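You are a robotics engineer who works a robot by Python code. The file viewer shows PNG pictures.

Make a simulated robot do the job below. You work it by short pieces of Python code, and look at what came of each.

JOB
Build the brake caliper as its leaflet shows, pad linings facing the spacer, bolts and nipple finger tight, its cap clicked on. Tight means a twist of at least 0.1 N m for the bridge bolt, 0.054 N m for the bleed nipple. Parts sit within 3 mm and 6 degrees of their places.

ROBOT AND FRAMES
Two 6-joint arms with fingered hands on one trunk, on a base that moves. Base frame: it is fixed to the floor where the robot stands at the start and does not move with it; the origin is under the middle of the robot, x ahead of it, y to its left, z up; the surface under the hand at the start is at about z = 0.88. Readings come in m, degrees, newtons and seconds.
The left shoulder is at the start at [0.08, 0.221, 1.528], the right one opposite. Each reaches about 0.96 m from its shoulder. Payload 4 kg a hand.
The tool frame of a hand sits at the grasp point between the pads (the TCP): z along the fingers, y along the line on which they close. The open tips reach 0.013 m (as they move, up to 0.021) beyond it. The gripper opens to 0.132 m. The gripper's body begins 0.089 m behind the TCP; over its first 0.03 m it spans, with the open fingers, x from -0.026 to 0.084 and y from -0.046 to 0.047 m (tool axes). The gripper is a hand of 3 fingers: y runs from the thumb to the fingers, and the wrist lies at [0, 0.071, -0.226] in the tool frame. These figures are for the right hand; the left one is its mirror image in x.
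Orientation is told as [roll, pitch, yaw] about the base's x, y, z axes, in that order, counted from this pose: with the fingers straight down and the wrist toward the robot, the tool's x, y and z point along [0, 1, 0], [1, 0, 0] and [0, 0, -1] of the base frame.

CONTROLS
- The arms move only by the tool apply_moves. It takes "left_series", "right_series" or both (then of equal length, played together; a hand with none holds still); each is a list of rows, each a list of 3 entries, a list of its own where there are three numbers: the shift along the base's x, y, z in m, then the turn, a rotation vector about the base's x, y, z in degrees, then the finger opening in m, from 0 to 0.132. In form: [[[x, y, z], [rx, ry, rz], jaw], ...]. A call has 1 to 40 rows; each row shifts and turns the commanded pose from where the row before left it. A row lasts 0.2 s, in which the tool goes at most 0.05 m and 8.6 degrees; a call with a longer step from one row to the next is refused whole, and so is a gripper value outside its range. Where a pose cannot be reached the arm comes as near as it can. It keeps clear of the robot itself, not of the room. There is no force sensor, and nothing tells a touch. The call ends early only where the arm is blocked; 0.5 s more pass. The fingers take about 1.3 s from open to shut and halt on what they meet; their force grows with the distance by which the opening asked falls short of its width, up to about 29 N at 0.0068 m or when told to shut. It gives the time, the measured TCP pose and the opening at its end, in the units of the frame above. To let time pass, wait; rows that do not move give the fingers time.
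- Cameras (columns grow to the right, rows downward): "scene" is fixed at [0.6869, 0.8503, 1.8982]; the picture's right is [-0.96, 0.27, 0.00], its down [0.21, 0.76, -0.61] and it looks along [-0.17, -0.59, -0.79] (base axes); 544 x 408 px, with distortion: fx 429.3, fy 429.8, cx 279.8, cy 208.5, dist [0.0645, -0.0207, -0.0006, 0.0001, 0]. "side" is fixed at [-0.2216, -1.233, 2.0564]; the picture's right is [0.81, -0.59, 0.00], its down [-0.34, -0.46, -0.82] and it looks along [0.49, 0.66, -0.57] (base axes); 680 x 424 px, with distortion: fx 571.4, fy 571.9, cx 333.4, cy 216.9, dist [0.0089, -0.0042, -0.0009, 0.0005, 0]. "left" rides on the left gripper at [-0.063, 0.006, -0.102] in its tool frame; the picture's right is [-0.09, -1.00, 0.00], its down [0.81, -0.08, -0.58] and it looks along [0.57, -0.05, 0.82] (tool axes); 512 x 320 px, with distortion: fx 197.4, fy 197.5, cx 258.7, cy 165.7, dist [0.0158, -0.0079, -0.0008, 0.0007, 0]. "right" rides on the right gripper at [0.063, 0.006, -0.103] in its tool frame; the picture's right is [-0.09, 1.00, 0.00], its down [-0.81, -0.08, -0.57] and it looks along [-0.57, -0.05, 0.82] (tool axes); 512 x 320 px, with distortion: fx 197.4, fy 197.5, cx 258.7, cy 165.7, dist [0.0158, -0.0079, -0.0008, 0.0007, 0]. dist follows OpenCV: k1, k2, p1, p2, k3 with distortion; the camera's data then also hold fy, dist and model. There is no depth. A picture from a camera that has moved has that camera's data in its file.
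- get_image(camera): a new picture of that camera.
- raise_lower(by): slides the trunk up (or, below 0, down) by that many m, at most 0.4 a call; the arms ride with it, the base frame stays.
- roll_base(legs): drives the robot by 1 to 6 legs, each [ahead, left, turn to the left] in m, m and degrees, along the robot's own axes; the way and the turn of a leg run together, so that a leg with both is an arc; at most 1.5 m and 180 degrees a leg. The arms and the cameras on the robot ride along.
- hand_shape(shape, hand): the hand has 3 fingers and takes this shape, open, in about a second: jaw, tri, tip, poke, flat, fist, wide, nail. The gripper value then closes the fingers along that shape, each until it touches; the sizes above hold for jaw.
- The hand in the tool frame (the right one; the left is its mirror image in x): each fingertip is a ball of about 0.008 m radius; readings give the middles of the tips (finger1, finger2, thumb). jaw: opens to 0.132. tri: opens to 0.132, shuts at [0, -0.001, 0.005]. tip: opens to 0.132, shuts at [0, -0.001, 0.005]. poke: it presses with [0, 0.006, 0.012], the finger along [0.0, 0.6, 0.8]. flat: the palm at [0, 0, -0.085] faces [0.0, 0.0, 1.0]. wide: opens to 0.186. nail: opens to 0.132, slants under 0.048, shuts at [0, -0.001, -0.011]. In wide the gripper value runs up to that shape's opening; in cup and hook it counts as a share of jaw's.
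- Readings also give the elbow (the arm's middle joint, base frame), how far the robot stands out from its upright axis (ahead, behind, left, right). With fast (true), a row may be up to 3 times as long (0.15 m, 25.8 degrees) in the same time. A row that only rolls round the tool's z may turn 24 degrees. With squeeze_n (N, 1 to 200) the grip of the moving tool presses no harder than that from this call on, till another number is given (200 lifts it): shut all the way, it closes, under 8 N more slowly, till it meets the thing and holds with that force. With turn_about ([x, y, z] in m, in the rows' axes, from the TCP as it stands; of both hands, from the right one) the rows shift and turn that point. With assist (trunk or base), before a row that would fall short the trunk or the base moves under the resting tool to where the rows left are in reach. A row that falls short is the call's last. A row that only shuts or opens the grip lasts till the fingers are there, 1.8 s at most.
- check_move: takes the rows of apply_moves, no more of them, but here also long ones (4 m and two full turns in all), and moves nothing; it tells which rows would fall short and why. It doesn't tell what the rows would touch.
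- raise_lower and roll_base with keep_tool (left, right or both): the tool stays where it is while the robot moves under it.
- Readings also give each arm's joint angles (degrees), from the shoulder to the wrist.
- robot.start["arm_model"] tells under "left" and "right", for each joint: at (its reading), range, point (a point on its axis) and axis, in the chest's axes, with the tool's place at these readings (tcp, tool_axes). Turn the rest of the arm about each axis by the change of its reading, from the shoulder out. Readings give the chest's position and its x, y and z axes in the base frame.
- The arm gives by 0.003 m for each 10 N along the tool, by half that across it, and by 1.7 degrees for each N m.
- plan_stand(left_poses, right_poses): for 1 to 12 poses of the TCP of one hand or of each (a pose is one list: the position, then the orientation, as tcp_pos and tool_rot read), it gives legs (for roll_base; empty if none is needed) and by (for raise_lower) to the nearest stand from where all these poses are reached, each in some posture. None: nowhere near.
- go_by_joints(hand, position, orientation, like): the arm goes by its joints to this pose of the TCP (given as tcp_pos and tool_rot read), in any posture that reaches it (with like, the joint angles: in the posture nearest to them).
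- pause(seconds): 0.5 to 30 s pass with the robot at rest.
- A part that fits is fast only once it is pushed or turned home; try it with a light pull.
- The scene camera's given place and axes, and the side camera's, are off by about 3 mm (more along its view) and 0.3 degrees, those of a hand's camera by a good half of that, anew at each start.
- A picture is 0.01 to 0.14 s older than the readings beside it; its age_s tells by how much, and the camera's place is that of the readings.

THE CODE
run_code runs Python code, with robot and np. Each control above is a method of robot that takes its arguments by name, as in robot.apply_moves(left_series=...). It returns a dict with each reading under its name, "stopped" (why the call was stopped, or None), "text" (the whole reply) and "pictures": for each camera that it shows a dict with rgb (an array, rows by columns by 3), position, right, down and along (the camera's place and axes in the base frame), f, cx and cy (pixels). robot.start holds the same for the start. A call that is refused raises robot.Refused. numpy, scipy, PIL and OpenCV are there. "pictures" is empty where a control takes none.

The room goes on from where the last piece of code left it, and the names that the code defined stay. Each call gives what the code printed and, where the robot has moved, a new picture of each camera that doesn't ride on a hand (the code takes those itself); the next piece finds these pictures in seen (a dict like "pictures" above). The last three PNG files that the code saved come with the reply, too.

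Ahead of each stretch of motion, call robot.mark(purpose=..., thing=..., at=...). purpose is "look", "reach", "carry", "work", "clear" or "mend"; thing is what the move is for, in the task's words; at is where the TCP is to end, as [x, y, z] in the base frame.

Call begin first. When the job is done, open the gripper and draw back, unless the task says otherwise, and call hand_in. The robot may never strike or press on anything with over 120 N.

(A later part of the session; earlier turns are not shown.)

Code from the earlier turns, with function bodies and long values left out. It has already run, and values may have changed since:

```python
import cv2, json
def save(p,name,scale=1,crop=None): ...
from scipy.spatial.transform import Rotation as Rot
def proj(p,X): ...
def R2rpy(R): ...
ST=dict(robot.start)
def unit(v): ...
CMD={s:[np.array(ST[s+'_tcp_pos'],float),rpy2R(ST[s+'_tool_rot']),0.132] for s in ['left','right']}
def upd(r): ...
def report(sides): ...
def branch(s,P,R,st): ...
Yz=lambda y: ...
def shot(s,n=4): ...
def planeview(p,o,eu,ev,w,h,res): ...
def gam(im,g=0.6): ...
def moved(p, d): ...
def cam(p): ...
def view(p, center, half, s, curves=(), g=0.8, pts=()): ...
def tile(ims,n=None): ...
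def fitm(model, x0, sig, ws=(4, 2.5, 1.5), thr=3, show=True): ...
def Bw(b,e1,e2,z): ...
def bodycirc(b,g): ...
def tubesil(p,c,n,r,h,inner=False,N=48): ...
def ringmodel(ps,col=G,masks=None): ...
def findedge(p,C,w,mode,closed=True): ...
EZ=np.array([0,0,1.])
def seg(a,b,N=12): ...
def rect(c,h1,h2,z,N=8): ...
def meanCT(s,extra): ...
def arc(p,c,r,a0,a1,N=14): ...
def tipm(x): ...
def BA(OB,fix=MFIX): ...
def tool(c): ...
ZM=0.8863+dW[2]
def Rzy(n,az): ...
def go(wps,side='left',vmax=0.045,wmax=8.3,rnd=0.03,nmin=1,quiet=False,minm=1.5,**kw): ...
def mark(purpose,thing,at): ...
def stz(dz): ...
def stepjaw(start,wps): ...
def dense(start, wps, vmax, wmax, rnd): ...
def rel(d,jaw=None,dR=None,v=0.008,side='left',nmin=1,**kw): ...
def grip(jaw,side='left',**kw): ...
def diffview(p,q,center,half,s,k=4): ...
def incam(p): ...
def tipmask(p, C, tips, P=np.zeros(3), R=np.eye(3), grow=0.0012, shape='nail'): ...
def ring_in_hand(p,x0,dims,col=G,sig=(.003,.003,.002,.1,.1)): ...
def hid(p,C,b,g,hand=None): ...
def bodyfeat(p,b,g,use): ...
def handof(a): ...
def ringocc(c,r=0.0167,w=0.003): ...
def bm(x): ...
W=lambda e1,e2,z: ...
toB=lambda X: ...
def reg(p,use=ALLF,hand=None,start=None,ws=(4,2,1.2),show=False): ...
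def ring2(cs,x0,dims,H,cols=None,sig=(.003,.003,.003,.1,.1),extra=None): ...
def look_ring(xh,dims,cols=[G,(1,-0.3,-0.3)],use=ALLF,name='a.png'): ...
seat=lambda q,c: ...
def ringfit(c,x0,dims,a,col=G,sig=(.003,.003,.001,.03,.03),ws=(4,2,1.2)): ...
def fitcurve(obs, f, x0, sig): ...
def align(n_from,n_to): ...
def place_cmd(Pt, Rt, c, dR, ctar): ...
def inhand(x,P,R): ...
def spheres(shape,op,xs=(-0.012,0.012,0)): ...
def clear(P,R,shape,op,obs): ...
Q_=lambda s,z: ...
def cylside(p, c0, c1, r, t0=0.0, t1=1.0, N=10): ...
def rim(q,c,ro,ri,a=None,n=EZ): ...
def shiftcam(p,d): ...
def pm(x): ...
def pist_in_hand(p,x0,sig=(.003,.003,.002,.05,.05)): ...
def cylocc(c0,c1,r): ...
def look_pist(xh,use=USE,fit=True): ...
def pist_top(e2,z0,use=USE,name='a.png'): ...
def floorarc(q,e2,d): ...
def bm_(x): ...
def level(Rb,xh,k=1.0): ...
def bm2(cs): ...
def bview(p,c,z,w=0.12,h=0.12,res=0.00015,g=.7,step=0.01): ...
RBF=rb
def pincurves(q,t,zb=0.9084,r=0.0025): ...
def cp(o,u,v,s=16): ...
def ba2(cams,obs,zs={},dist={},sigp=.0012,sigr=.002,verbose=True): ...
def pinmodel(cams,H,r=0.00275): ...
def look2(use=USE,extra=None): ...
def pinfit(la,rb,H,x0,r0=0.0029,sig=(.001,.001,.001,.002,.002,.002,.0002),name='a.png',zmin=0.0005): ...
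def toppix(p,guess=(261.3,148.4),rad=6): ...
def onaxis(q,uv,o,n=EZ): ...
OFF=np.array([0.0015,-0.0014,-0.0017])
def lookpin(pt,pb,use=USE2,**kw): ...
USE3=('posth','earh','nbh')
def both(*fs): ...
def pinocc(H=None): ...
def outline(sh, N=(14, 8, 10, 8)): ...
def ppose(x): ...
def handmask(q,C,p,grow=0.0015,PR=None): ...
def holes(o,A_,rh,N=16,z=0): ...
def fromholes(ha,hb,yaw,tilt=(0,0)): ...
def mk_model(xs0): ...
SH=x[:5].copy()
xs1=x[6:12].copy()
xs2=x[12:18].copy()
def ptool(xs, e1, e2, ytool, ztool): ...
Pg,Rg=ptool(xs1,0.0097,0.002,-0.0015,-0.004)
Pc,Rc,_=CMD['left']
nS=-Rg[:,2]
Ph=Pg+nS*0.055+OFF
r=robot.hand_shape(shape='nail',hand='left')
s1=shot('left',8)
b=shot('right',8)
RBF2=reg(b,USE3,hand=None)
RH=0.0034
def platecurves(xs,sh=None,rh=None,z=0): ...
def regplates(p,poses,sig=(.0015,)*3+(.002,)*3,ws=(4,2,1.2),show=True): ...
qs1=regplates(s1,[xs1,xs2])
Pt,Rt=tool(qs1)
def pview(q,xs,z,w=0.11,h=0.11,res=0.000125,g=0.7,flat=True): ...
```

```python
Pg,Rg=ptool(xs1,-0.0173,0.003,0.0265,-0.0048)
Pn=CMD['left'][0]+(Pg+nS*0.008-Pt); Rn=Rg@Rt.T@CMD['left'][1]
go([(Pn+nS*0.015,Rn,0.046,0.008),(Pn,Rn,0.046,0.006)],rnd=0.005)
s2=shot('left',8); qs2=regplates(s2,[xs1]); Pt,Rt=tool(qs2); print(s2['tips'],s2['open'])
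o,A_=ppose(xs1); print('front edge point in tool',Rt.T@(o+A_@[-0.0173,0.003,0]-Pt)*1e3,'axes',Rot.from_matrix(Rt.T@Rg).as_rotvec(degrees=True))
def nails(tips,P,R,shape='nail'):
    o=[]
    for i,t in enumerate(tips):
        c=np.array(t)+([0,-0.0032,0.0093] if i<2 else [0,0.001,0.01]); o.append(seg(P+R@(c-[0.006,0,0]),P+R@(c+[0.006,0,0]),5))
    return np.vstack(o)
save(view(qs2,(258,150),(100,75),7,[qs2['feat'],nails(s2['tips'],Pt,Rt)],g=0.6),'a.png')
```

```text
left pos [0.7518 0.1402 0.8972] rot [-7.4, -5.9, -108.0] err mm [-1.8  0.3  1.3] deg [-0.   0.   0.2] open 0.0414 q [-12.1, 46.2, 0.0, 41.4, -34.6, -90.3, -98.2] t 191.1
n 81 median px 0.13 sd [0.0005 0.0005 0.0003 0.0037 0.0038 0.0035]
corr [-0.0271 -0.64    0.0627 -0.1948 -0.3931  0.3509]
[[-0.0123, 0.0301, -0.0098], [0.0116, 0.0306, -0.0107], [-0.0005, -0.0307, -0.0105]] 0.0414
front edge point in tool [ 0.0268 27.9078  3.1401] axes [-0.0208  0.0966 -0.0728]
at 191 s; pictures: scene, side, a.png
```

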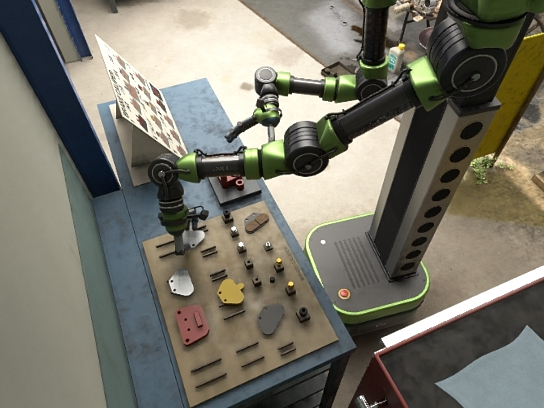

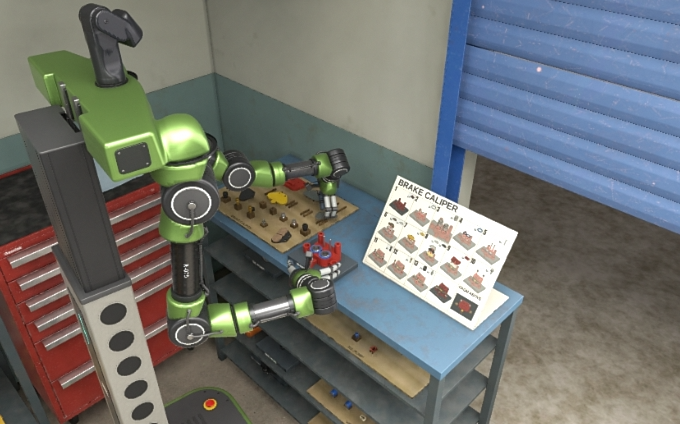

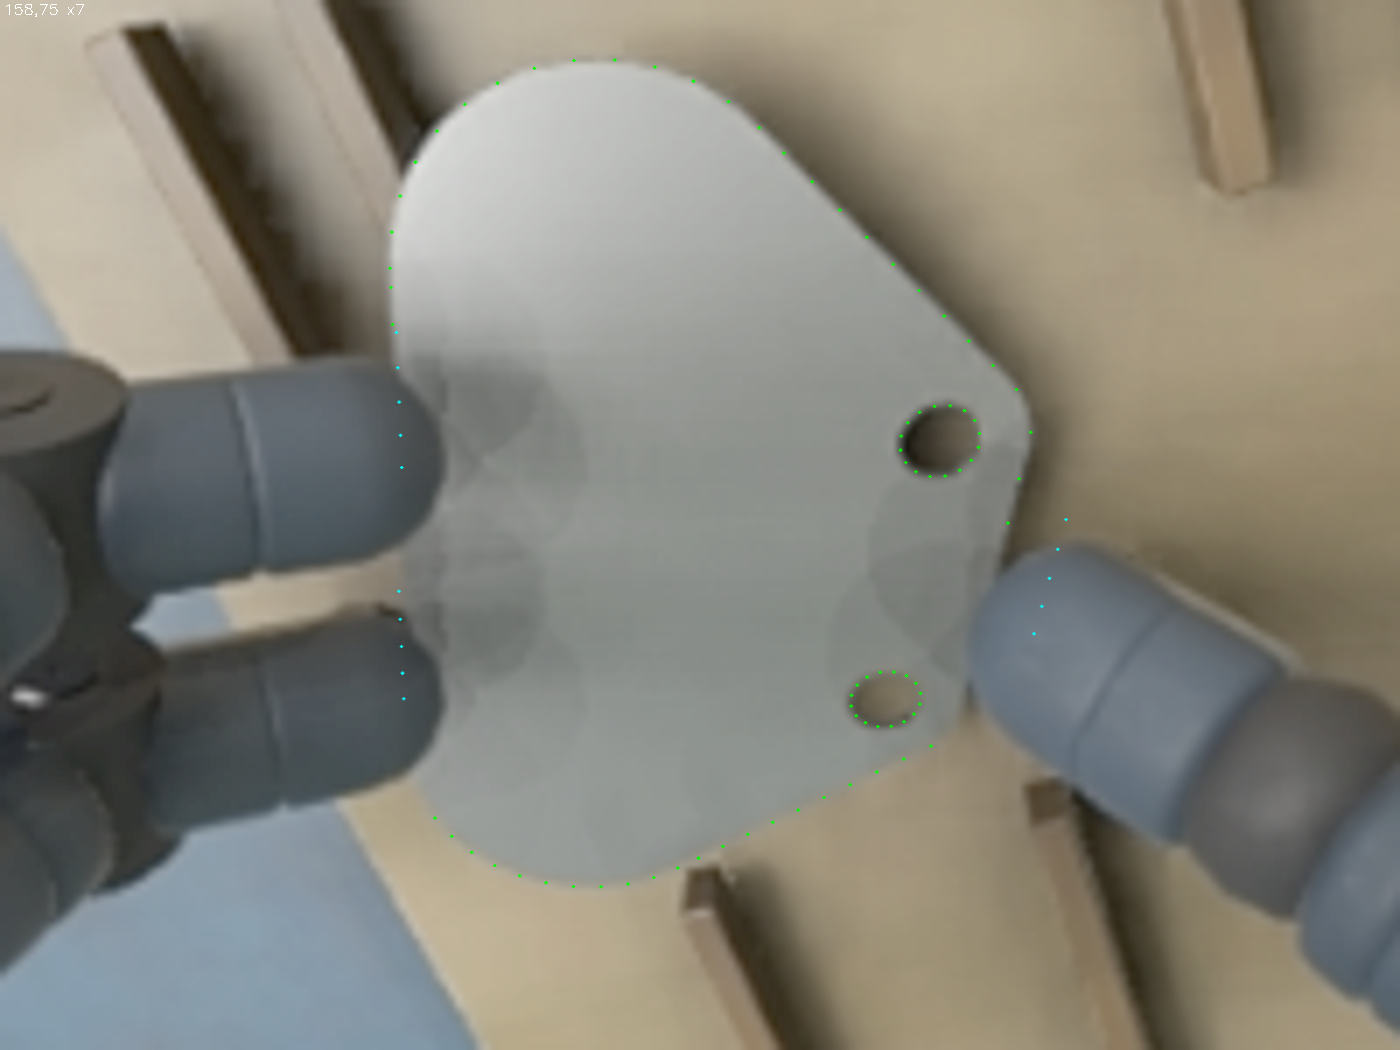

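```python
Pc,Rc,_=CMD['left']; d1=Rt@np.array([0,0.0019,0.003]); d2=Rt@np.array([0,0.0019,0.008])
go([(Pc+d1,Rc,0.046,0.002),(Pc+d2,Rc,0.046,0.002)],rnd=0.001)
s3=shot('left',8); print(s3['tips'],s3['open'])
def plate_in_tool(p,xt0,sh=None,rh=None,sig=(.002,.002,.002,3,.05,.05),ws=(4,2,1.2),mode='any',z=0,extra=None,show=True):
    # pose of a plate in a frame fixed to the tool: X=(-y_tool, -x_tool, -z_tool)
    t=incam(p); T_=np.array([[0,-1,0],[-1,0,0],[0,0,-1.]]); PR=(np.zeros(3),np.eye(3))
    mk=[handmask(t,C@T_.T,p,grow=0.0015,PR=PR) for C in platecurves(xt0,sh,rh,z)]
    if extra is not None: mk=[k&e for k,e in zip(mk,extra)]
    m=lambda x:[(t,C@T_.T,mode,True,k) for C,k in zip(platecurves(x,sh,rh,z),mk)]
    x,E=fitm(m,xt0,sig,ws=ws,show=show); t['feat']=np.vstack([k[1][k[4]] for k in m(x)]); return x,t
xt,t=plate_in_tool(s3,np.array([-0.0087,-0.003,0.0045,0,0,0])); print(xt)
save(view(t,(258,155),(100,75),7,[t['feat']],g=0.6),'a.png')
```

```text
left pos [0.75   0.1383 0.8906] rot [-7.2, -5.9, -108.0] err mm [-1.8  0.6  2.4] deg [-0.1 -0.2  0.2] open 0.0465 q [-12.3, 46.0, 0.0, 40.8, -34.7, -89.7, -97.5] t 192.9
[[-0.0125, 0.0316, -0.0111], [0.0124, 0.0309, -0.0112], [0.0001, -0.0324, -0.012]] 0.0465
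n 88 median px 0.11 sd [0.0001 0.0002 0.0004 0.263  0.0122 0.0088]
[-0.0091 -0.0037  0.0035  0.0262  0.0031 -0.0022]
at 193 s; pictures: scene, side, a.png
```

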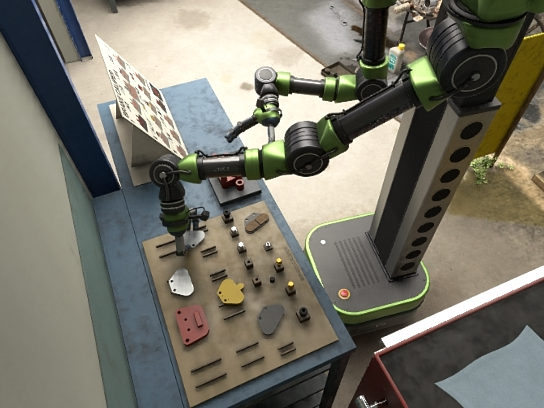

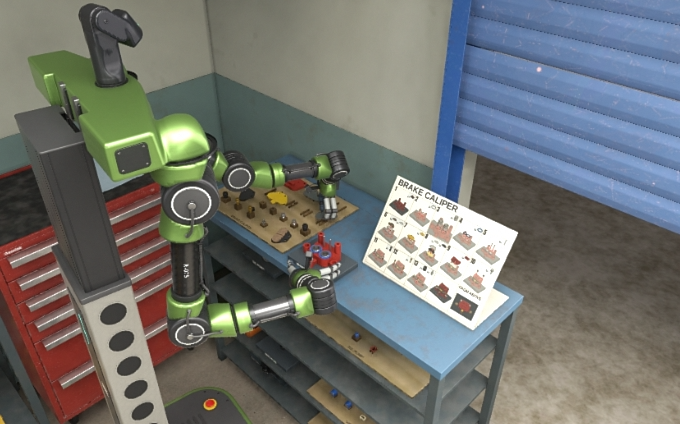

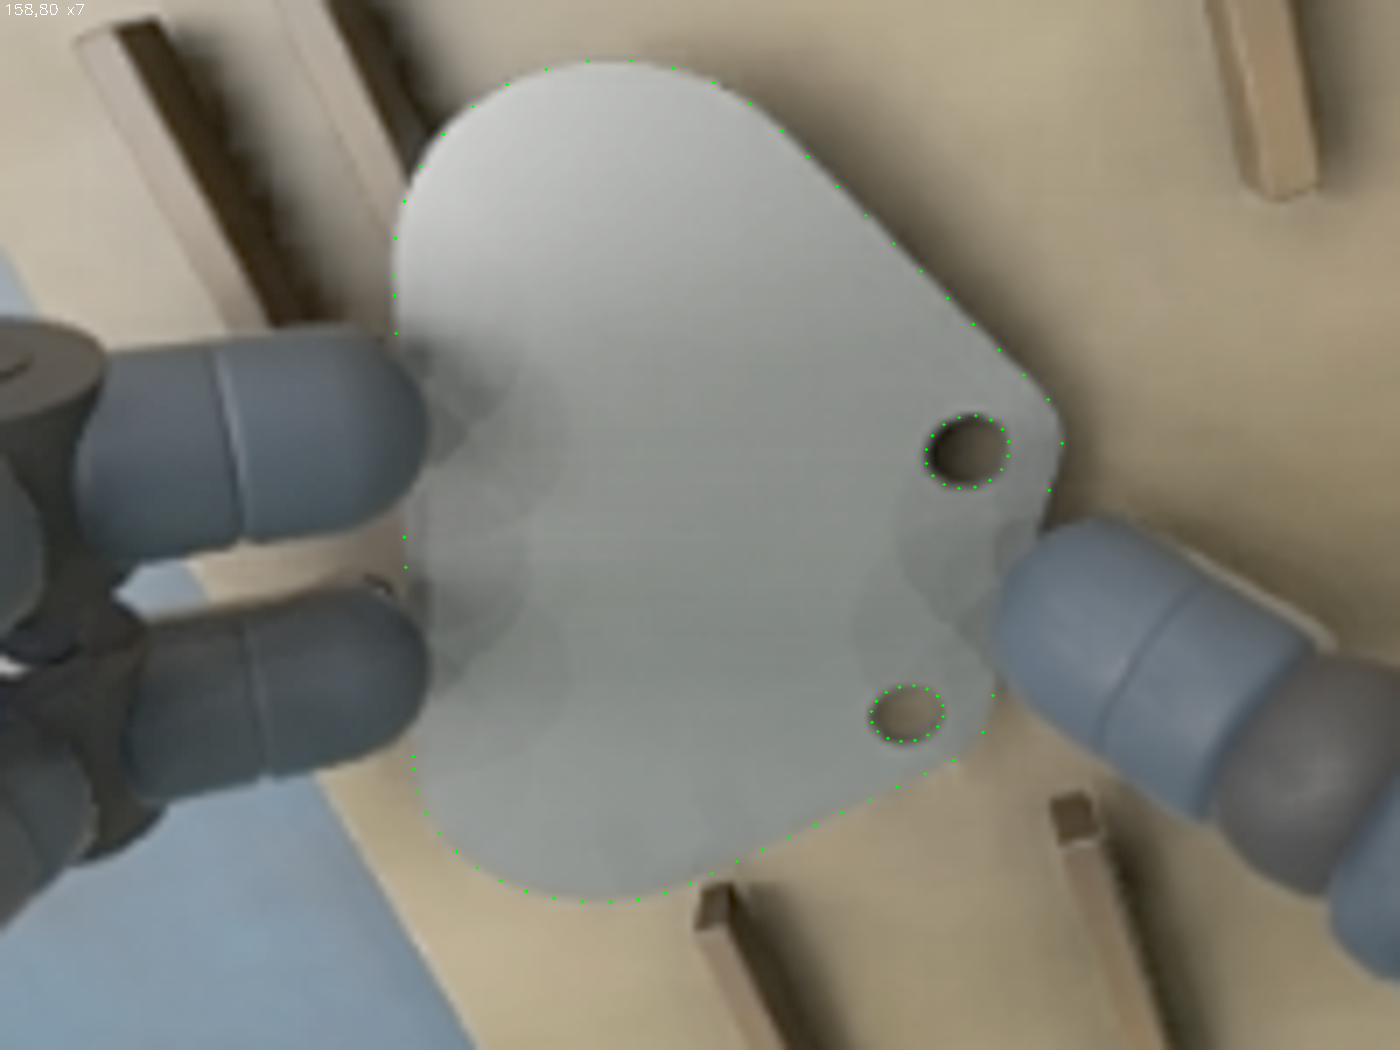

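```python
grip(0,squeeze_n=5)
s4=shot('left',8); xt,t=plate_in_tool(s4,xt); print(xt); report(['left'])
save(view(t,(258,155),(100,75),7,[t['feat']],g=0.6),'a.png')
```

```text
opening 0.0396 [[-0.0118, 0.0284, -0.0103], [0.0118, 0.0269, -0.0113], [-0.001, -0.0285, -0.0123]] [0.7505, 0.1384, 0.8907] t 193.8
n 83 median px 0.15 sd [0.0001 0.0002 0.0005 0.2794 0.0128 0.0112]
[-0.0075 -0.0034  0.0032  0.1623  0.0119  0.024 ]
left pos [0.7505 0.1384 0.8907] rot [-7.2, -5.9, -108.0] err mm [-1.3  0.7  2.5] deg [-0.1 -0.2  0.2] open 0.0396 q [-12.4, 46.1, 0.0, 40.6, -34.7, -89.6, -97.4] t 193.8
at 194 s; pictures: scene, side, a.png
```

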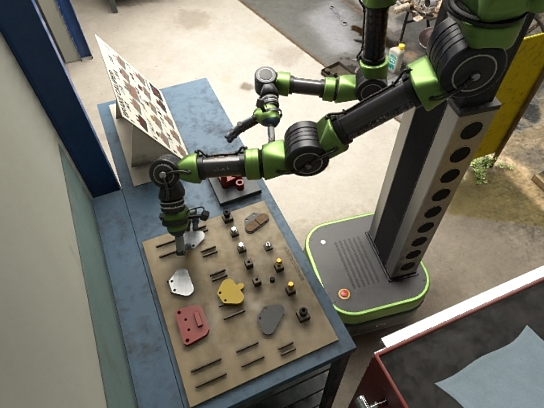

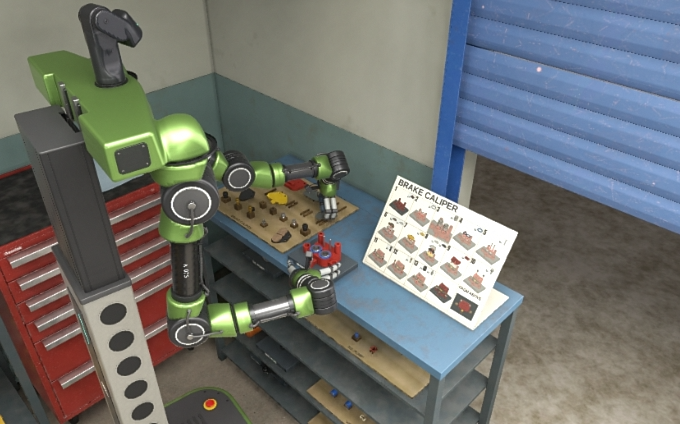

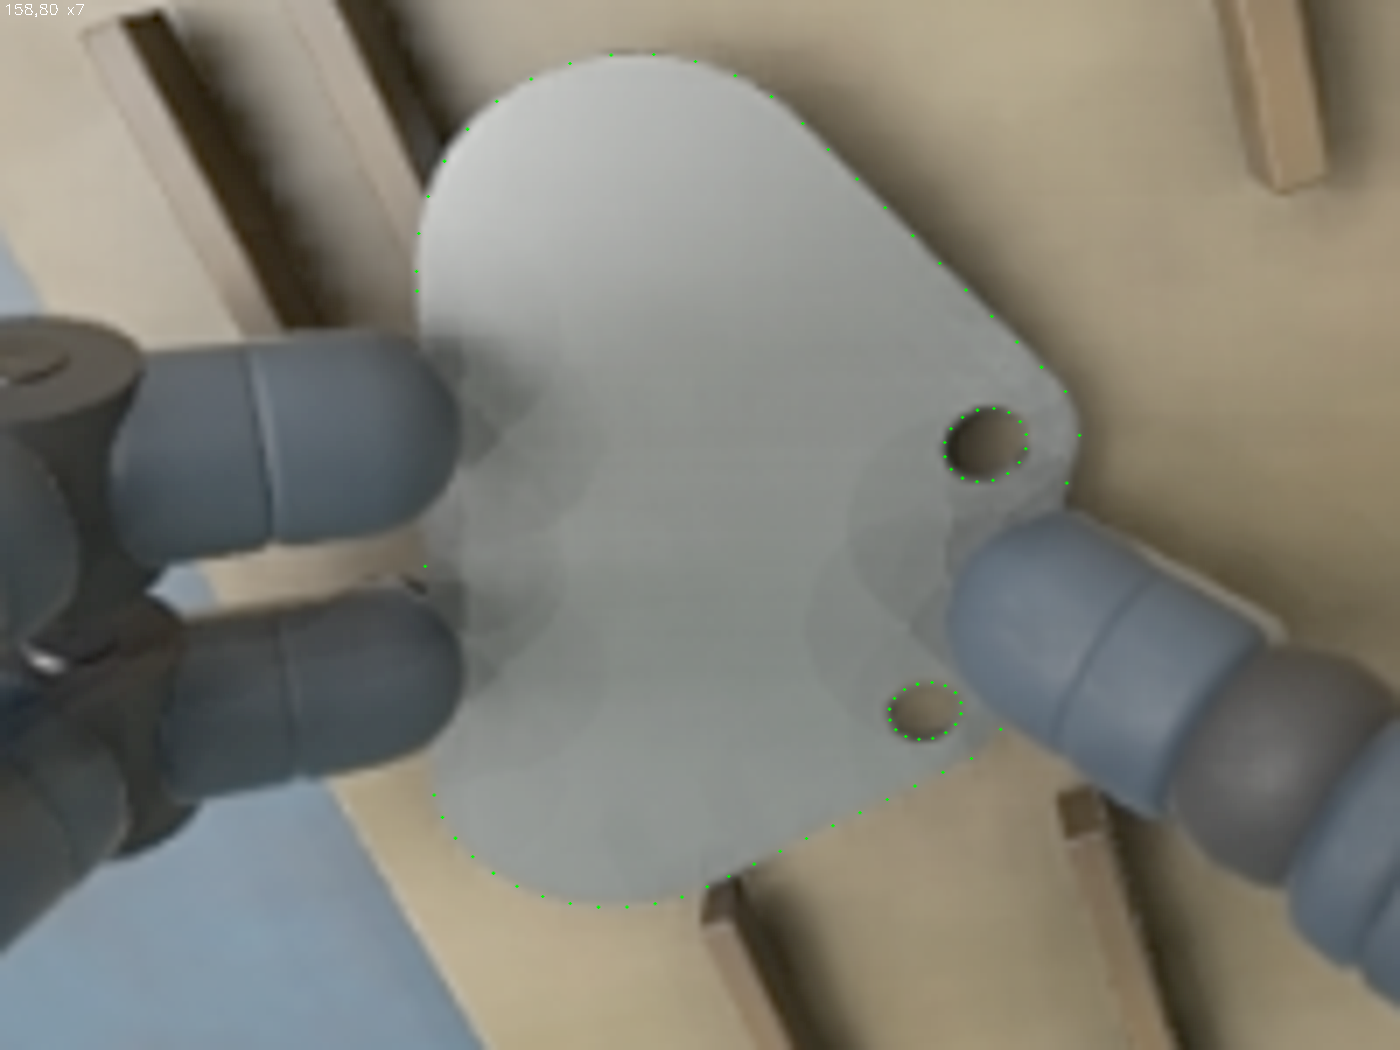

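```python
mark('carry','shim',W(0.01,0,0.055))
rel([0,0,0.018],v=0.005)
s5=shot('left',8); xt,t=plate_in_tool(s5,xt); print(xt,s5['tips'])
save(view(t,(258,155),(100,75),7,[t['feat']],g=0.6),'a.png')
```

```text
left pos [0.7506 0.1375 0.9073] rot [-7.4, -6.1, -108.0] err mm [-1.2 -0.2  1.1] deg [-0.2  0.1  0.2] open 0.0274 q [-12.4, 45.4, 0.0, 44.8, -34.7, -92.5, -99.4] t 195.4
n 16 median px 0.27 sd [0.0004 0.0006 0.0012 0.8064 0.0397 0.0288]
[-0.0069 -0.003   0.0059  3.9801  0.1258  0.0828] [[-0.0126, 0.0221, -0.0105], [0.0123, 0.022, -0.0107], [0.0006, -0.0227, -0.0126]]
at 196 s; pictures: scene, side, a.png
```

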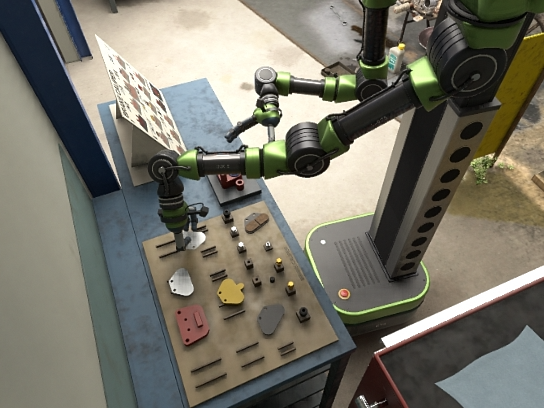

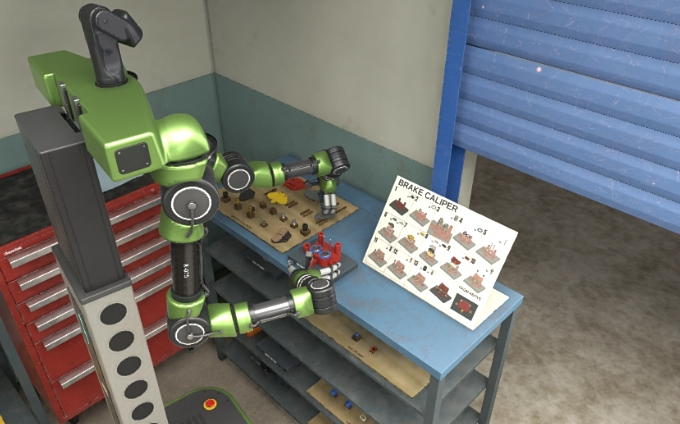

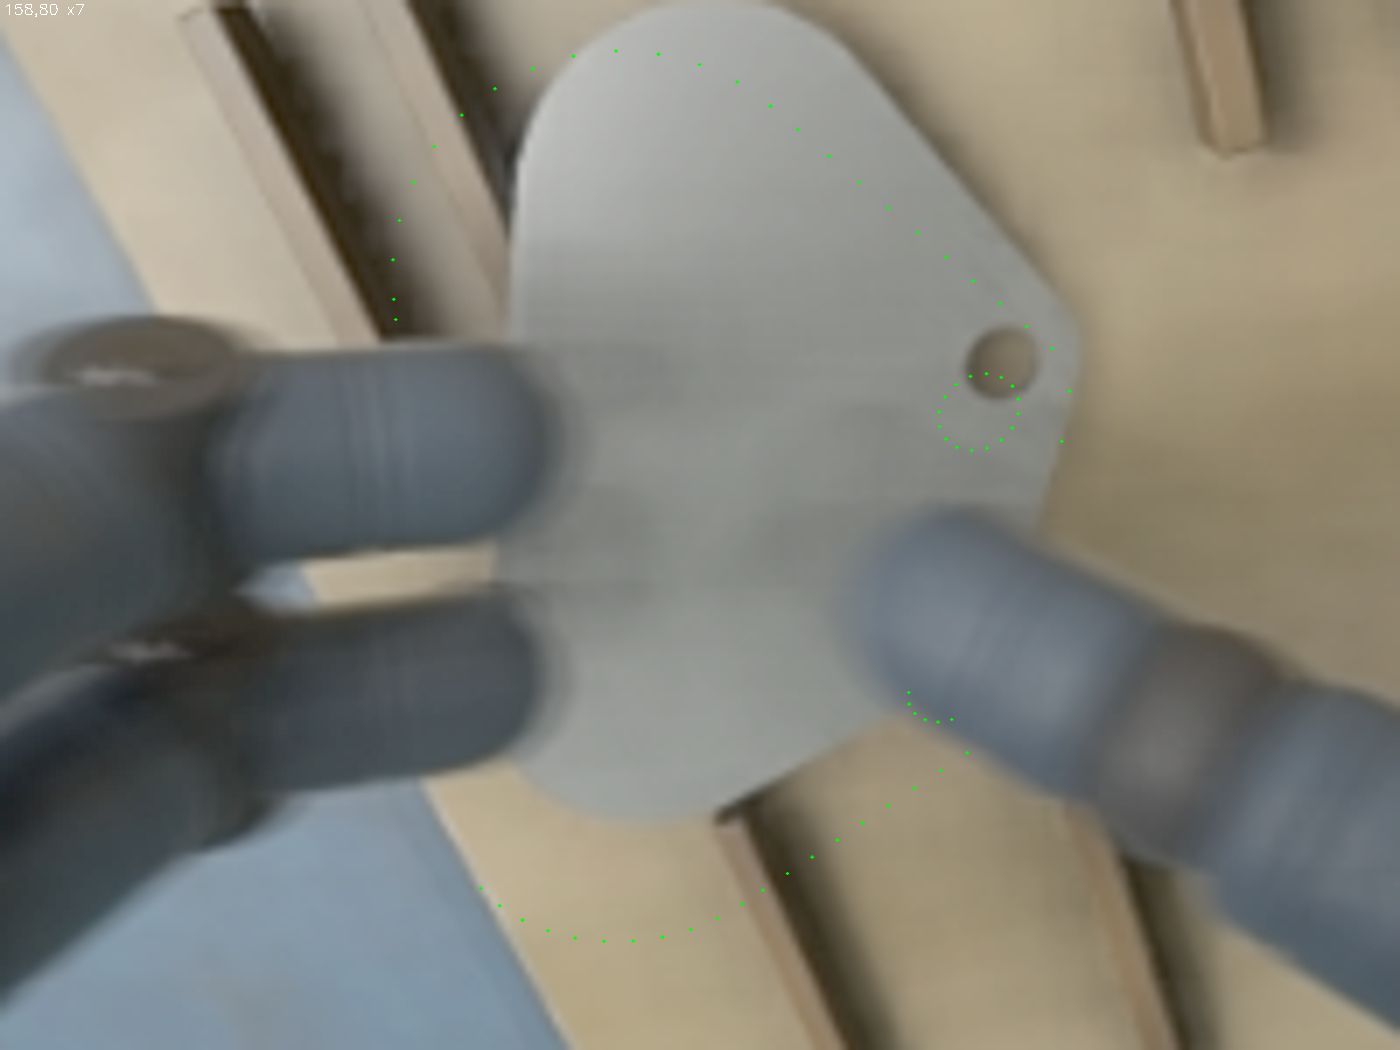

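```python
s6=shot('left',8); print(s6['tips'],s6['open'],ST['time'])
# register on rail corners seen in the registered first picture
def fitplate(q,p,xs0,sig=(.003,.003,.001,4,.03,.03),ws=(5,3,1.5),sh=None,rh=None,z=0,mode='any'):
    mk=[handmask(q,C,p,grow=0.002) for C in platecurves(xs0,sh,rh,z)]
    m=lambda x:[(q,C,mode,True,k) for C,k in zip(platecurves(x,sh,rh,z),mk)]
    x,E=fitm(m,xs0,sig,ws=ws); return x,np.vstack([k[1][k[4]] for k in m(x)])
o,A_=ppose(xs1); Ef=np.c_[unit(A_[:,0]*[1,1,0]),np.cross(EZ,unit(A_[:,0]*[1,1,0])),EZ]; OF=np.r_[o[:2],ZM]
FW=lambda e1,e2,z: OF+Ef@np.array([e1,e2,z])*1e-3
railO=[FW(-20.7,5.3,8),FW(-24.3,3.5,8),FW(-41.3,38.2,8),FW(-37.7,40,8)]; railI=[FW(-6.7,12.2,8),FW(-10.3,10.4,8),FW(-27.3,45.2,8),FW(-23.7,47,8)]
rl=lambda K: np.vstack([seg(K[i],K[(i+1)%4],8) for i in range(4)])
q6=regplates(s6,[xs2]); print(tool(q6)[0],CMD['left'][0]-tool(q6)[0])
x0=xs1.copy(); x0[:3]+=Ef@[0.006,0,0]
xs1b,F_=fitplate(q6,s6,x0); print(xs1b,Ef.T@(xs1b[:3]-OF)*1e3); o2,A2_=ppose(xs1b); C=o2+outline(SH)@A2_.T; print(C[:,2].min()-ZM)
save(view(q6,(258,135),(100,85),6,[F_,rl(railO),rl(railI)],g=0.6),'a.png'); save(s6,'b.png',2)
```

```text
[[-0.0126, 0.0221, -0.0105], [0.0123, 0.022, -0.0107], [0.0006, -0.0227, -0.0126]] 0.0274 195.4
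n 57 median px 0.14 sd [0.0006 0.0007 0.001  0.0038 0.0039 0.0034]
corr [-0.459  -0.8654  0.602   0.0051 -0.3834 -0.0563]
[0.7498 0.1381 0.9067] [ 0.0019 -0.0004 -0.0005]
n 60 median px 0.10 sd [0.0002 0.0002 0.0009 0.4839 0.0258 0.0247]
[ 0.75    0.1335  0.8939 69.7259  0.0622  0.1621] [4.4559 2.1786 6.5337]
0.00024832086238457673
at 196 s; pictures: a.png, b.png
```

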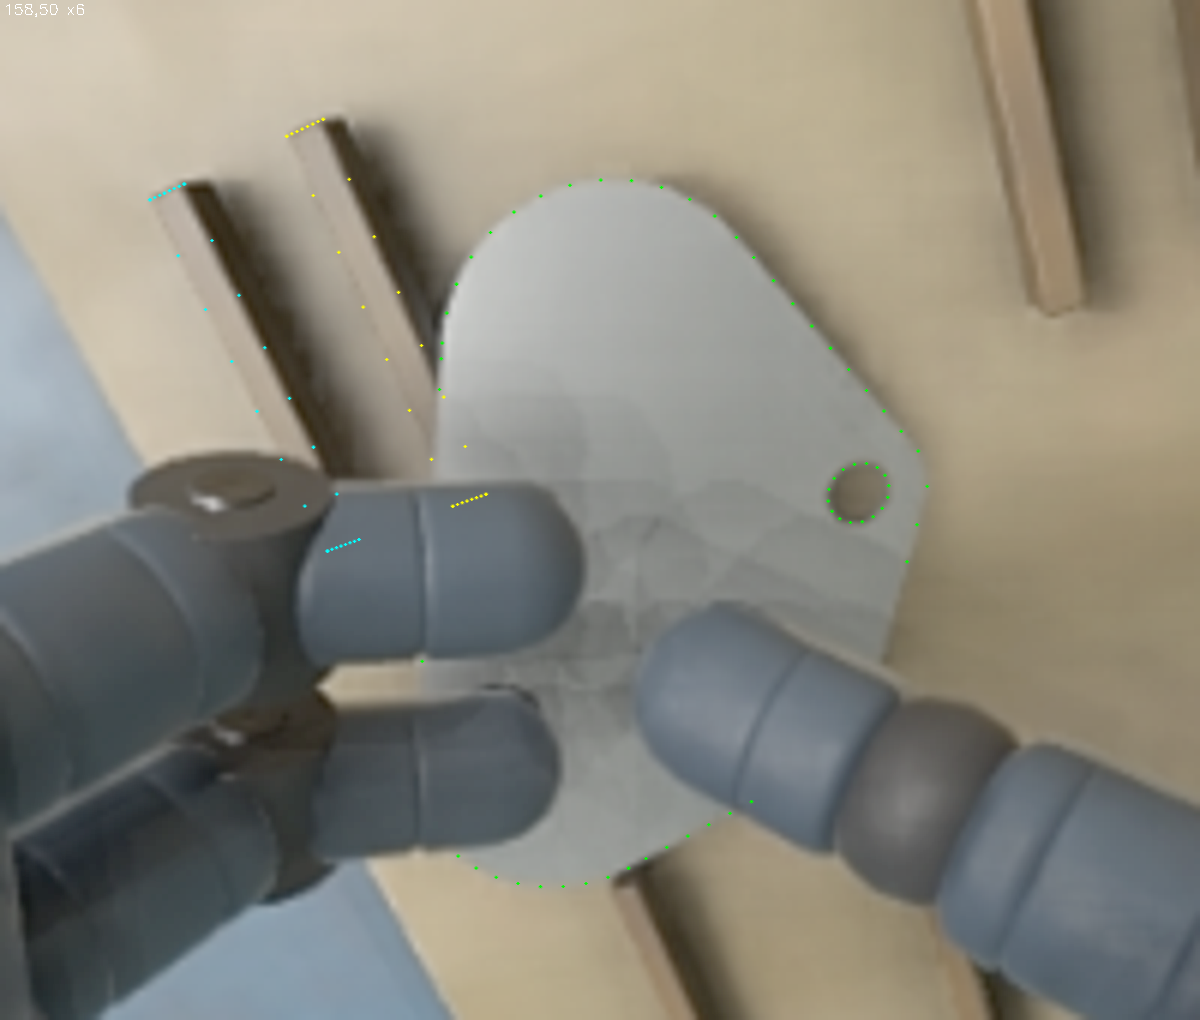

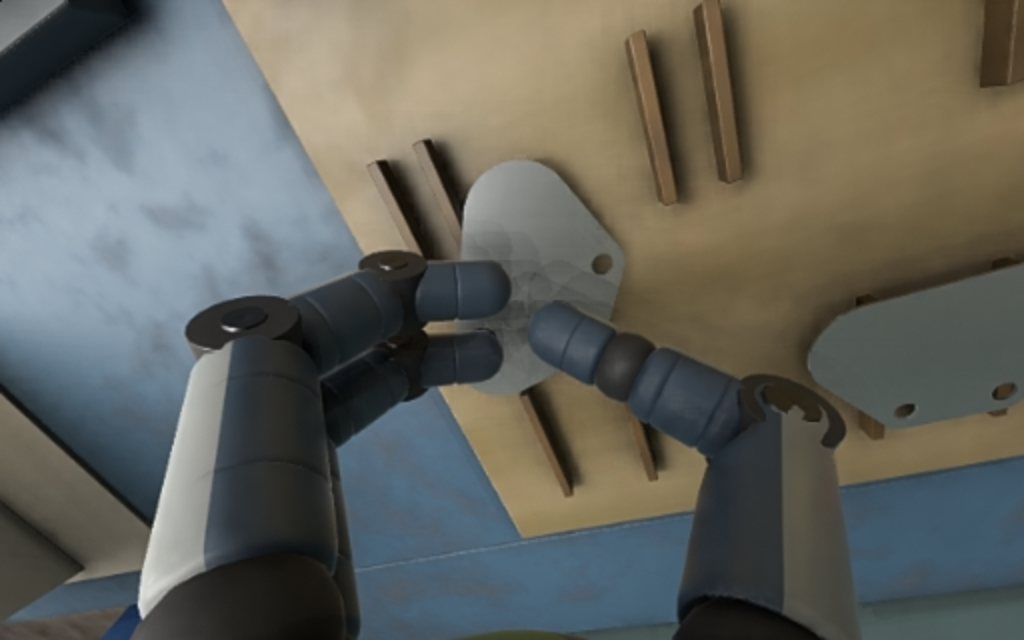

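```python
TH=np.array([0,-0.075,0.004])
Rd=Rot.from_rotvec(Yz(-98)[:,0]*np.radians(-5)).as_matrix()@Yz(-98); print((Rd@[0,0.149,0])*1e3,R2rpy(Rd))
o2,A2_=ppose(xs1b); p0=o2+A2_@[0.002,0.003,0]; f0=Ef.T@(p0-OF)*1e3; print(f0)
path=[(f0[0],f0[1],13.3),(f0[0]-6.8,f0[1]+3.3,14.7),(f0[0]-13.6,f0[1]+6.6,16.0),(f0[0]-31,f0[1]+15,16.0)]
Ps=[FW(*p)-Rd@TH for p in path]
print([round(branch('left',P,Rd,ST)[0],1) for P in Ps+[Ps[0]+EZ*0.025]],Ps[0],Ps[-1]+Rd@[0,0.074,0.005])
OFF=CMD['left'][0]-tool(q6)[0]; print(OFF)
```

```text
[ -20.6579 -146.9885   12.9862] [  0.  -5. -98.]
[6.5498 5.0945 6.1979]
[np.float64(16.3), np.float64(15.2), np.float64(14.2), np.float64(12.2), np.float64(12.8)] [0.7375 0.0627 0.9112] [ 0.7034 -0.0356  0.9154]
[ 0.0019 -0.0004 -0.0005]
at 196 s; pictures: none, as the robot has not moved
```

```python
mark('mend','shim',Ps[-1])
Pc,Rc,_=CMD['left']; Ph=Ps[0]+EZ*0.024+OFF
go([(Pc+EZ*0.015,Rc,0.04,0.02),(Ph,Rd,0.06,0.03)],rnd=0.012)
r=robot.hand_shape(shape='jaw',hand='left'); upd(r); CMD['left'][2]=0.132
s7=shot('left',8); q7=regplates(s7,[xs1b,xs2]); Pt,Rt=tool(q7); print(s7['tips'],Ef.T@(Pt+Rt@TH-OF)*1e3,CMD['left'][0]-Pt)
save(view(q7,(256,160),(256,160),3,[q7['feat'],rl(railO),rl(railI)],g=0.7),'a.png')
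```

```text
left pos [0.7389 0.0643 0.9371] rot [0.1, -4.9, -97.8] err mm [-0.5  2.   2.4] deg [ 0.1 -0.1  0.2] open 0.0597 q [-19.4, 42.3, 0.0, 55.4, -35.3, -102.9, -84.8] t 197.7
n 122 median px 0.16 sd [0.0004 0.0007 0.0006 0.0035 0.0027 0.002 ]
corr [-0.9102 -1.1789  0.2643  0.0773  0.4434  3.48  ]
[[-0.0121, 0.074, 0.0048], [0.012, 0.0744, 0.0051], [-0.0007, -0.0731, 0.0055]] [ 6.4131  5.2037 38.083 ] [ 0.0018 -0.0003 -0.001 ]
at 199 s; pictures: scene, side, a.png
```

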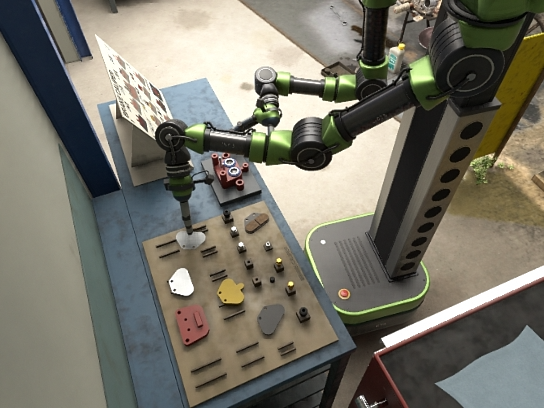

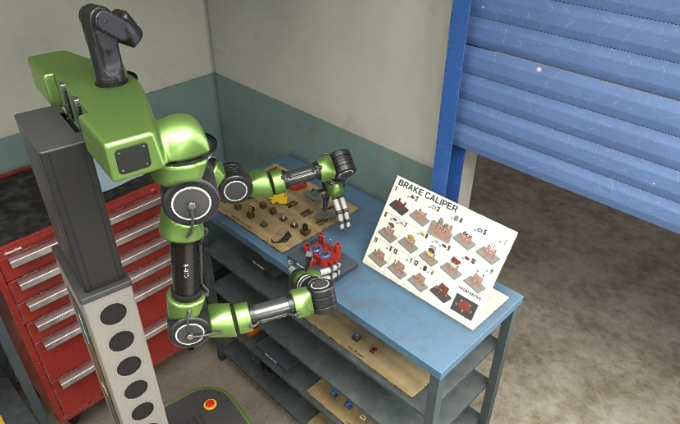

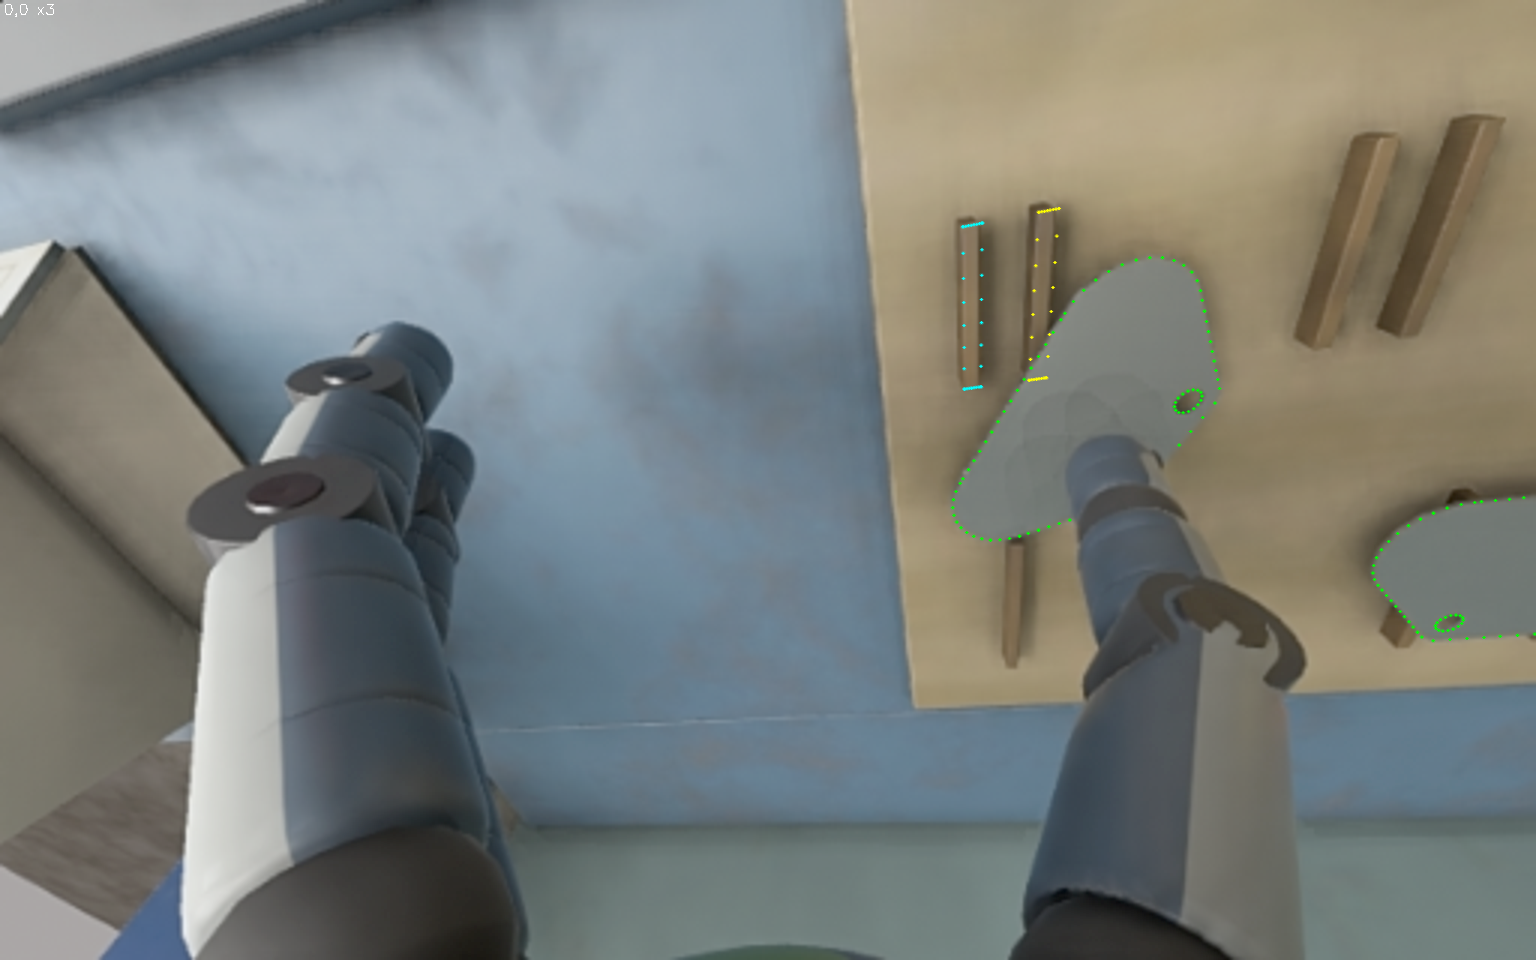

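```python
TH=np.array([-0.0005,-0.0738,0.0048]); th0=Pt+Rt@TH; Pc,Rc,_=CMD['left']
cmdth=lambda p: Pc+(FW(*p)-th0)
p00=(path[0][0],path[0][1],19.0)
go([(cmdth(p00),Rc,0.132,0.008),(cmdth(path[0]),Rc,0.132,0.003),(cmdth(path[1]),Rc,0.132,0.003),(cmdth(path[2]),Rc,0.132,0.003)],rnd=0.0005)
s8=shot('left',8); q8=cam(s8); print(s8['tips'],Ef.T@(tool(q8)[0]+tool(q8)[1]@TH-OF)*1e3)
x0=xs1b.copy(); x0[:3]+=Ef@[-0.0136,0.0066,0.0026]
save(view(q8,(380,140),(130,100),5,[np.vstack(platecurves(x0)),rl(railO),rl(railI)],g=0.7),'a.png')
```

```text
left pos [0.7277 0.055  0.9141] rot [-0.1, -4.8, -97.8] err mm [-2.1  2.3  0.8] deg [0.2 0.1 0.2] open 0.1312 q [-20.5, 40.8, 0.0, 54.5, -35.0, -101.6, -82.5] t 201.2
[[-0.0121, 0.074, 0.0048], [0.012, 0.0744, 0.0051], [-0.0002, -0.076, 0.0043]] [-5.0068 11.98   17.5001]
at 201 s; pictures: scene, side, a.png
```

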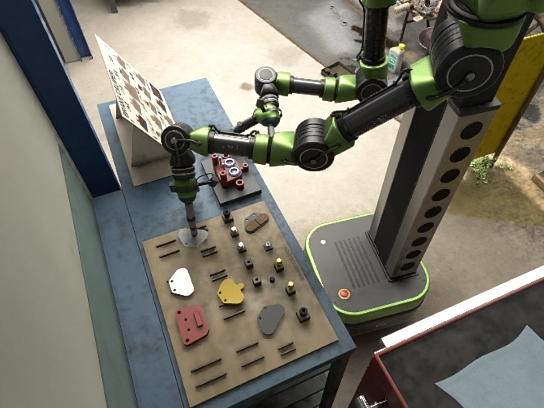

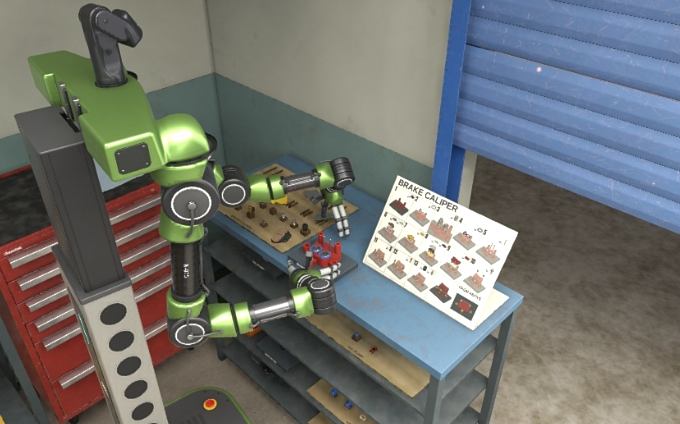

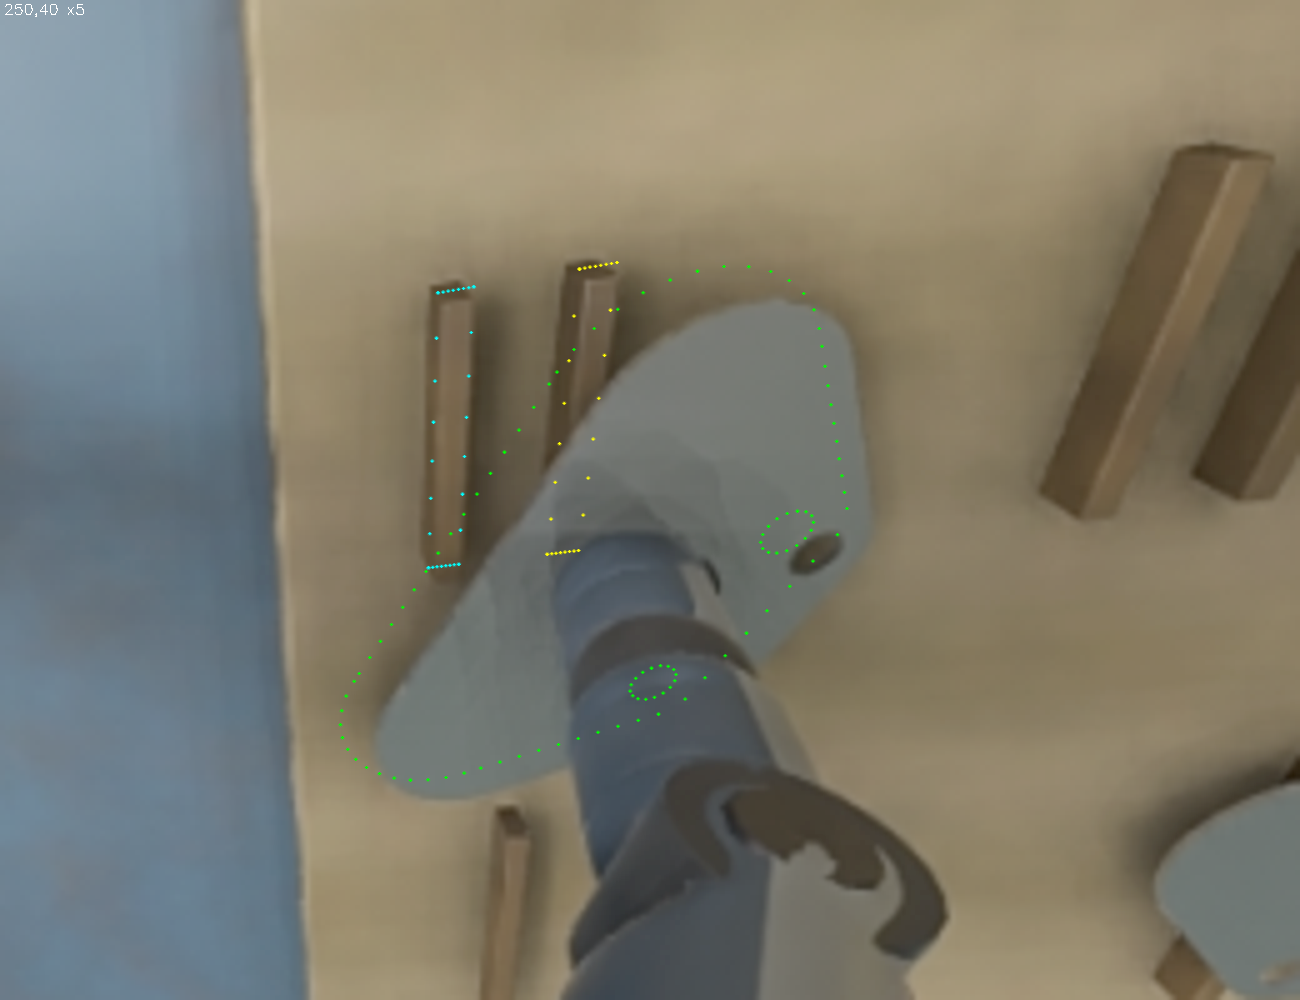

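```python
def regrails(p,extra=(),hide=None,sig=(.0015,)*3+(.0015,)*3):
    q0=cam(p); Cs=[rl(railO),rl(railI)]; mk=[handmask(q0,C,p,grow=0.002) for C in Cs]
    if hide is not None:
        for i,C in enumerate(Cs):
            poly=proj(q0,platecurves(hide)[0]).astype(np.float32); mk[i]&=np.array([cv2.pointPolygonTest(poly,(float(u),float(v)),True)<-4 for u,v in proj(q0,C)])
    for xs in extra:
        for C in platecurves(xs): Cs.append(C); mk.append(handmask(q0,C,p,grow=0.002))
    x,E=fitm(lambda x:(lambda q:[(q,C,'any',True,k) for C,k in zip(Cs,mk)])(moved(q0,x)),np.zeros(6),sig,ws=(2.5,1.5,1))
    q=moved(q0,x); q['feat']=np.vstack([C[k] for C,k in zip(Cs,mk)]); print('corr',x*1e3); return q
x0=xs1b.copy(); x0[:3]+=Ef@[-0.008,0.002,0.0015]; x0[3]-=2
q8=regrails(s8,[xs2],hide=x0); Pt,Rt=tool(q8)
xs1c,F_=fitplate(q8,s8,x0,ws=(6,3,1.5)); print(xs1c,Ef.T@(xs1c[:3]-OF)*1e3); o2,A2_=ppose(xs1c); print((o2+outline(SH)@A2_.T)[:,2].min()-ZM)
th=Pt+Rt@np.array(s8['tips'][2]); print('thumb',Ef.T@(th-OF)*1e3,'on plate',A2_.T@(th-o2)*1e3,'CoM',Ef.T@(o2+A2_[:,0]*0.0065-OF)*1e3)
save(view(q8,(380,140),(130,100),5,[F_,q8['feat']],g=0.7),'a.png')
```

```text
n 65 median px 0.25 sd [0.0003 0.0006 0.0008 0.0031 0.0028 0.0026]
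corr [ 0.4133  0.9336  1.313   0.2536 -0.1002 -8.011 ]
n 76 median px 0.15 sd [0.0003 0.0004 0.0007 0.7041 0.0116 0.0072]
[ 0.7444  0.1281  0.8959 70.5235  0.0652  0.1867] [-2.3961  5.8333  8.5152]
0.0014163565371491105
thumb [-2.2149 11.1964 16.8707] on plate [-1.5871  5.3596  8.2077] CoM [3.9781 5.6585 7.2545]
at 201 s; pictures: a.png
```

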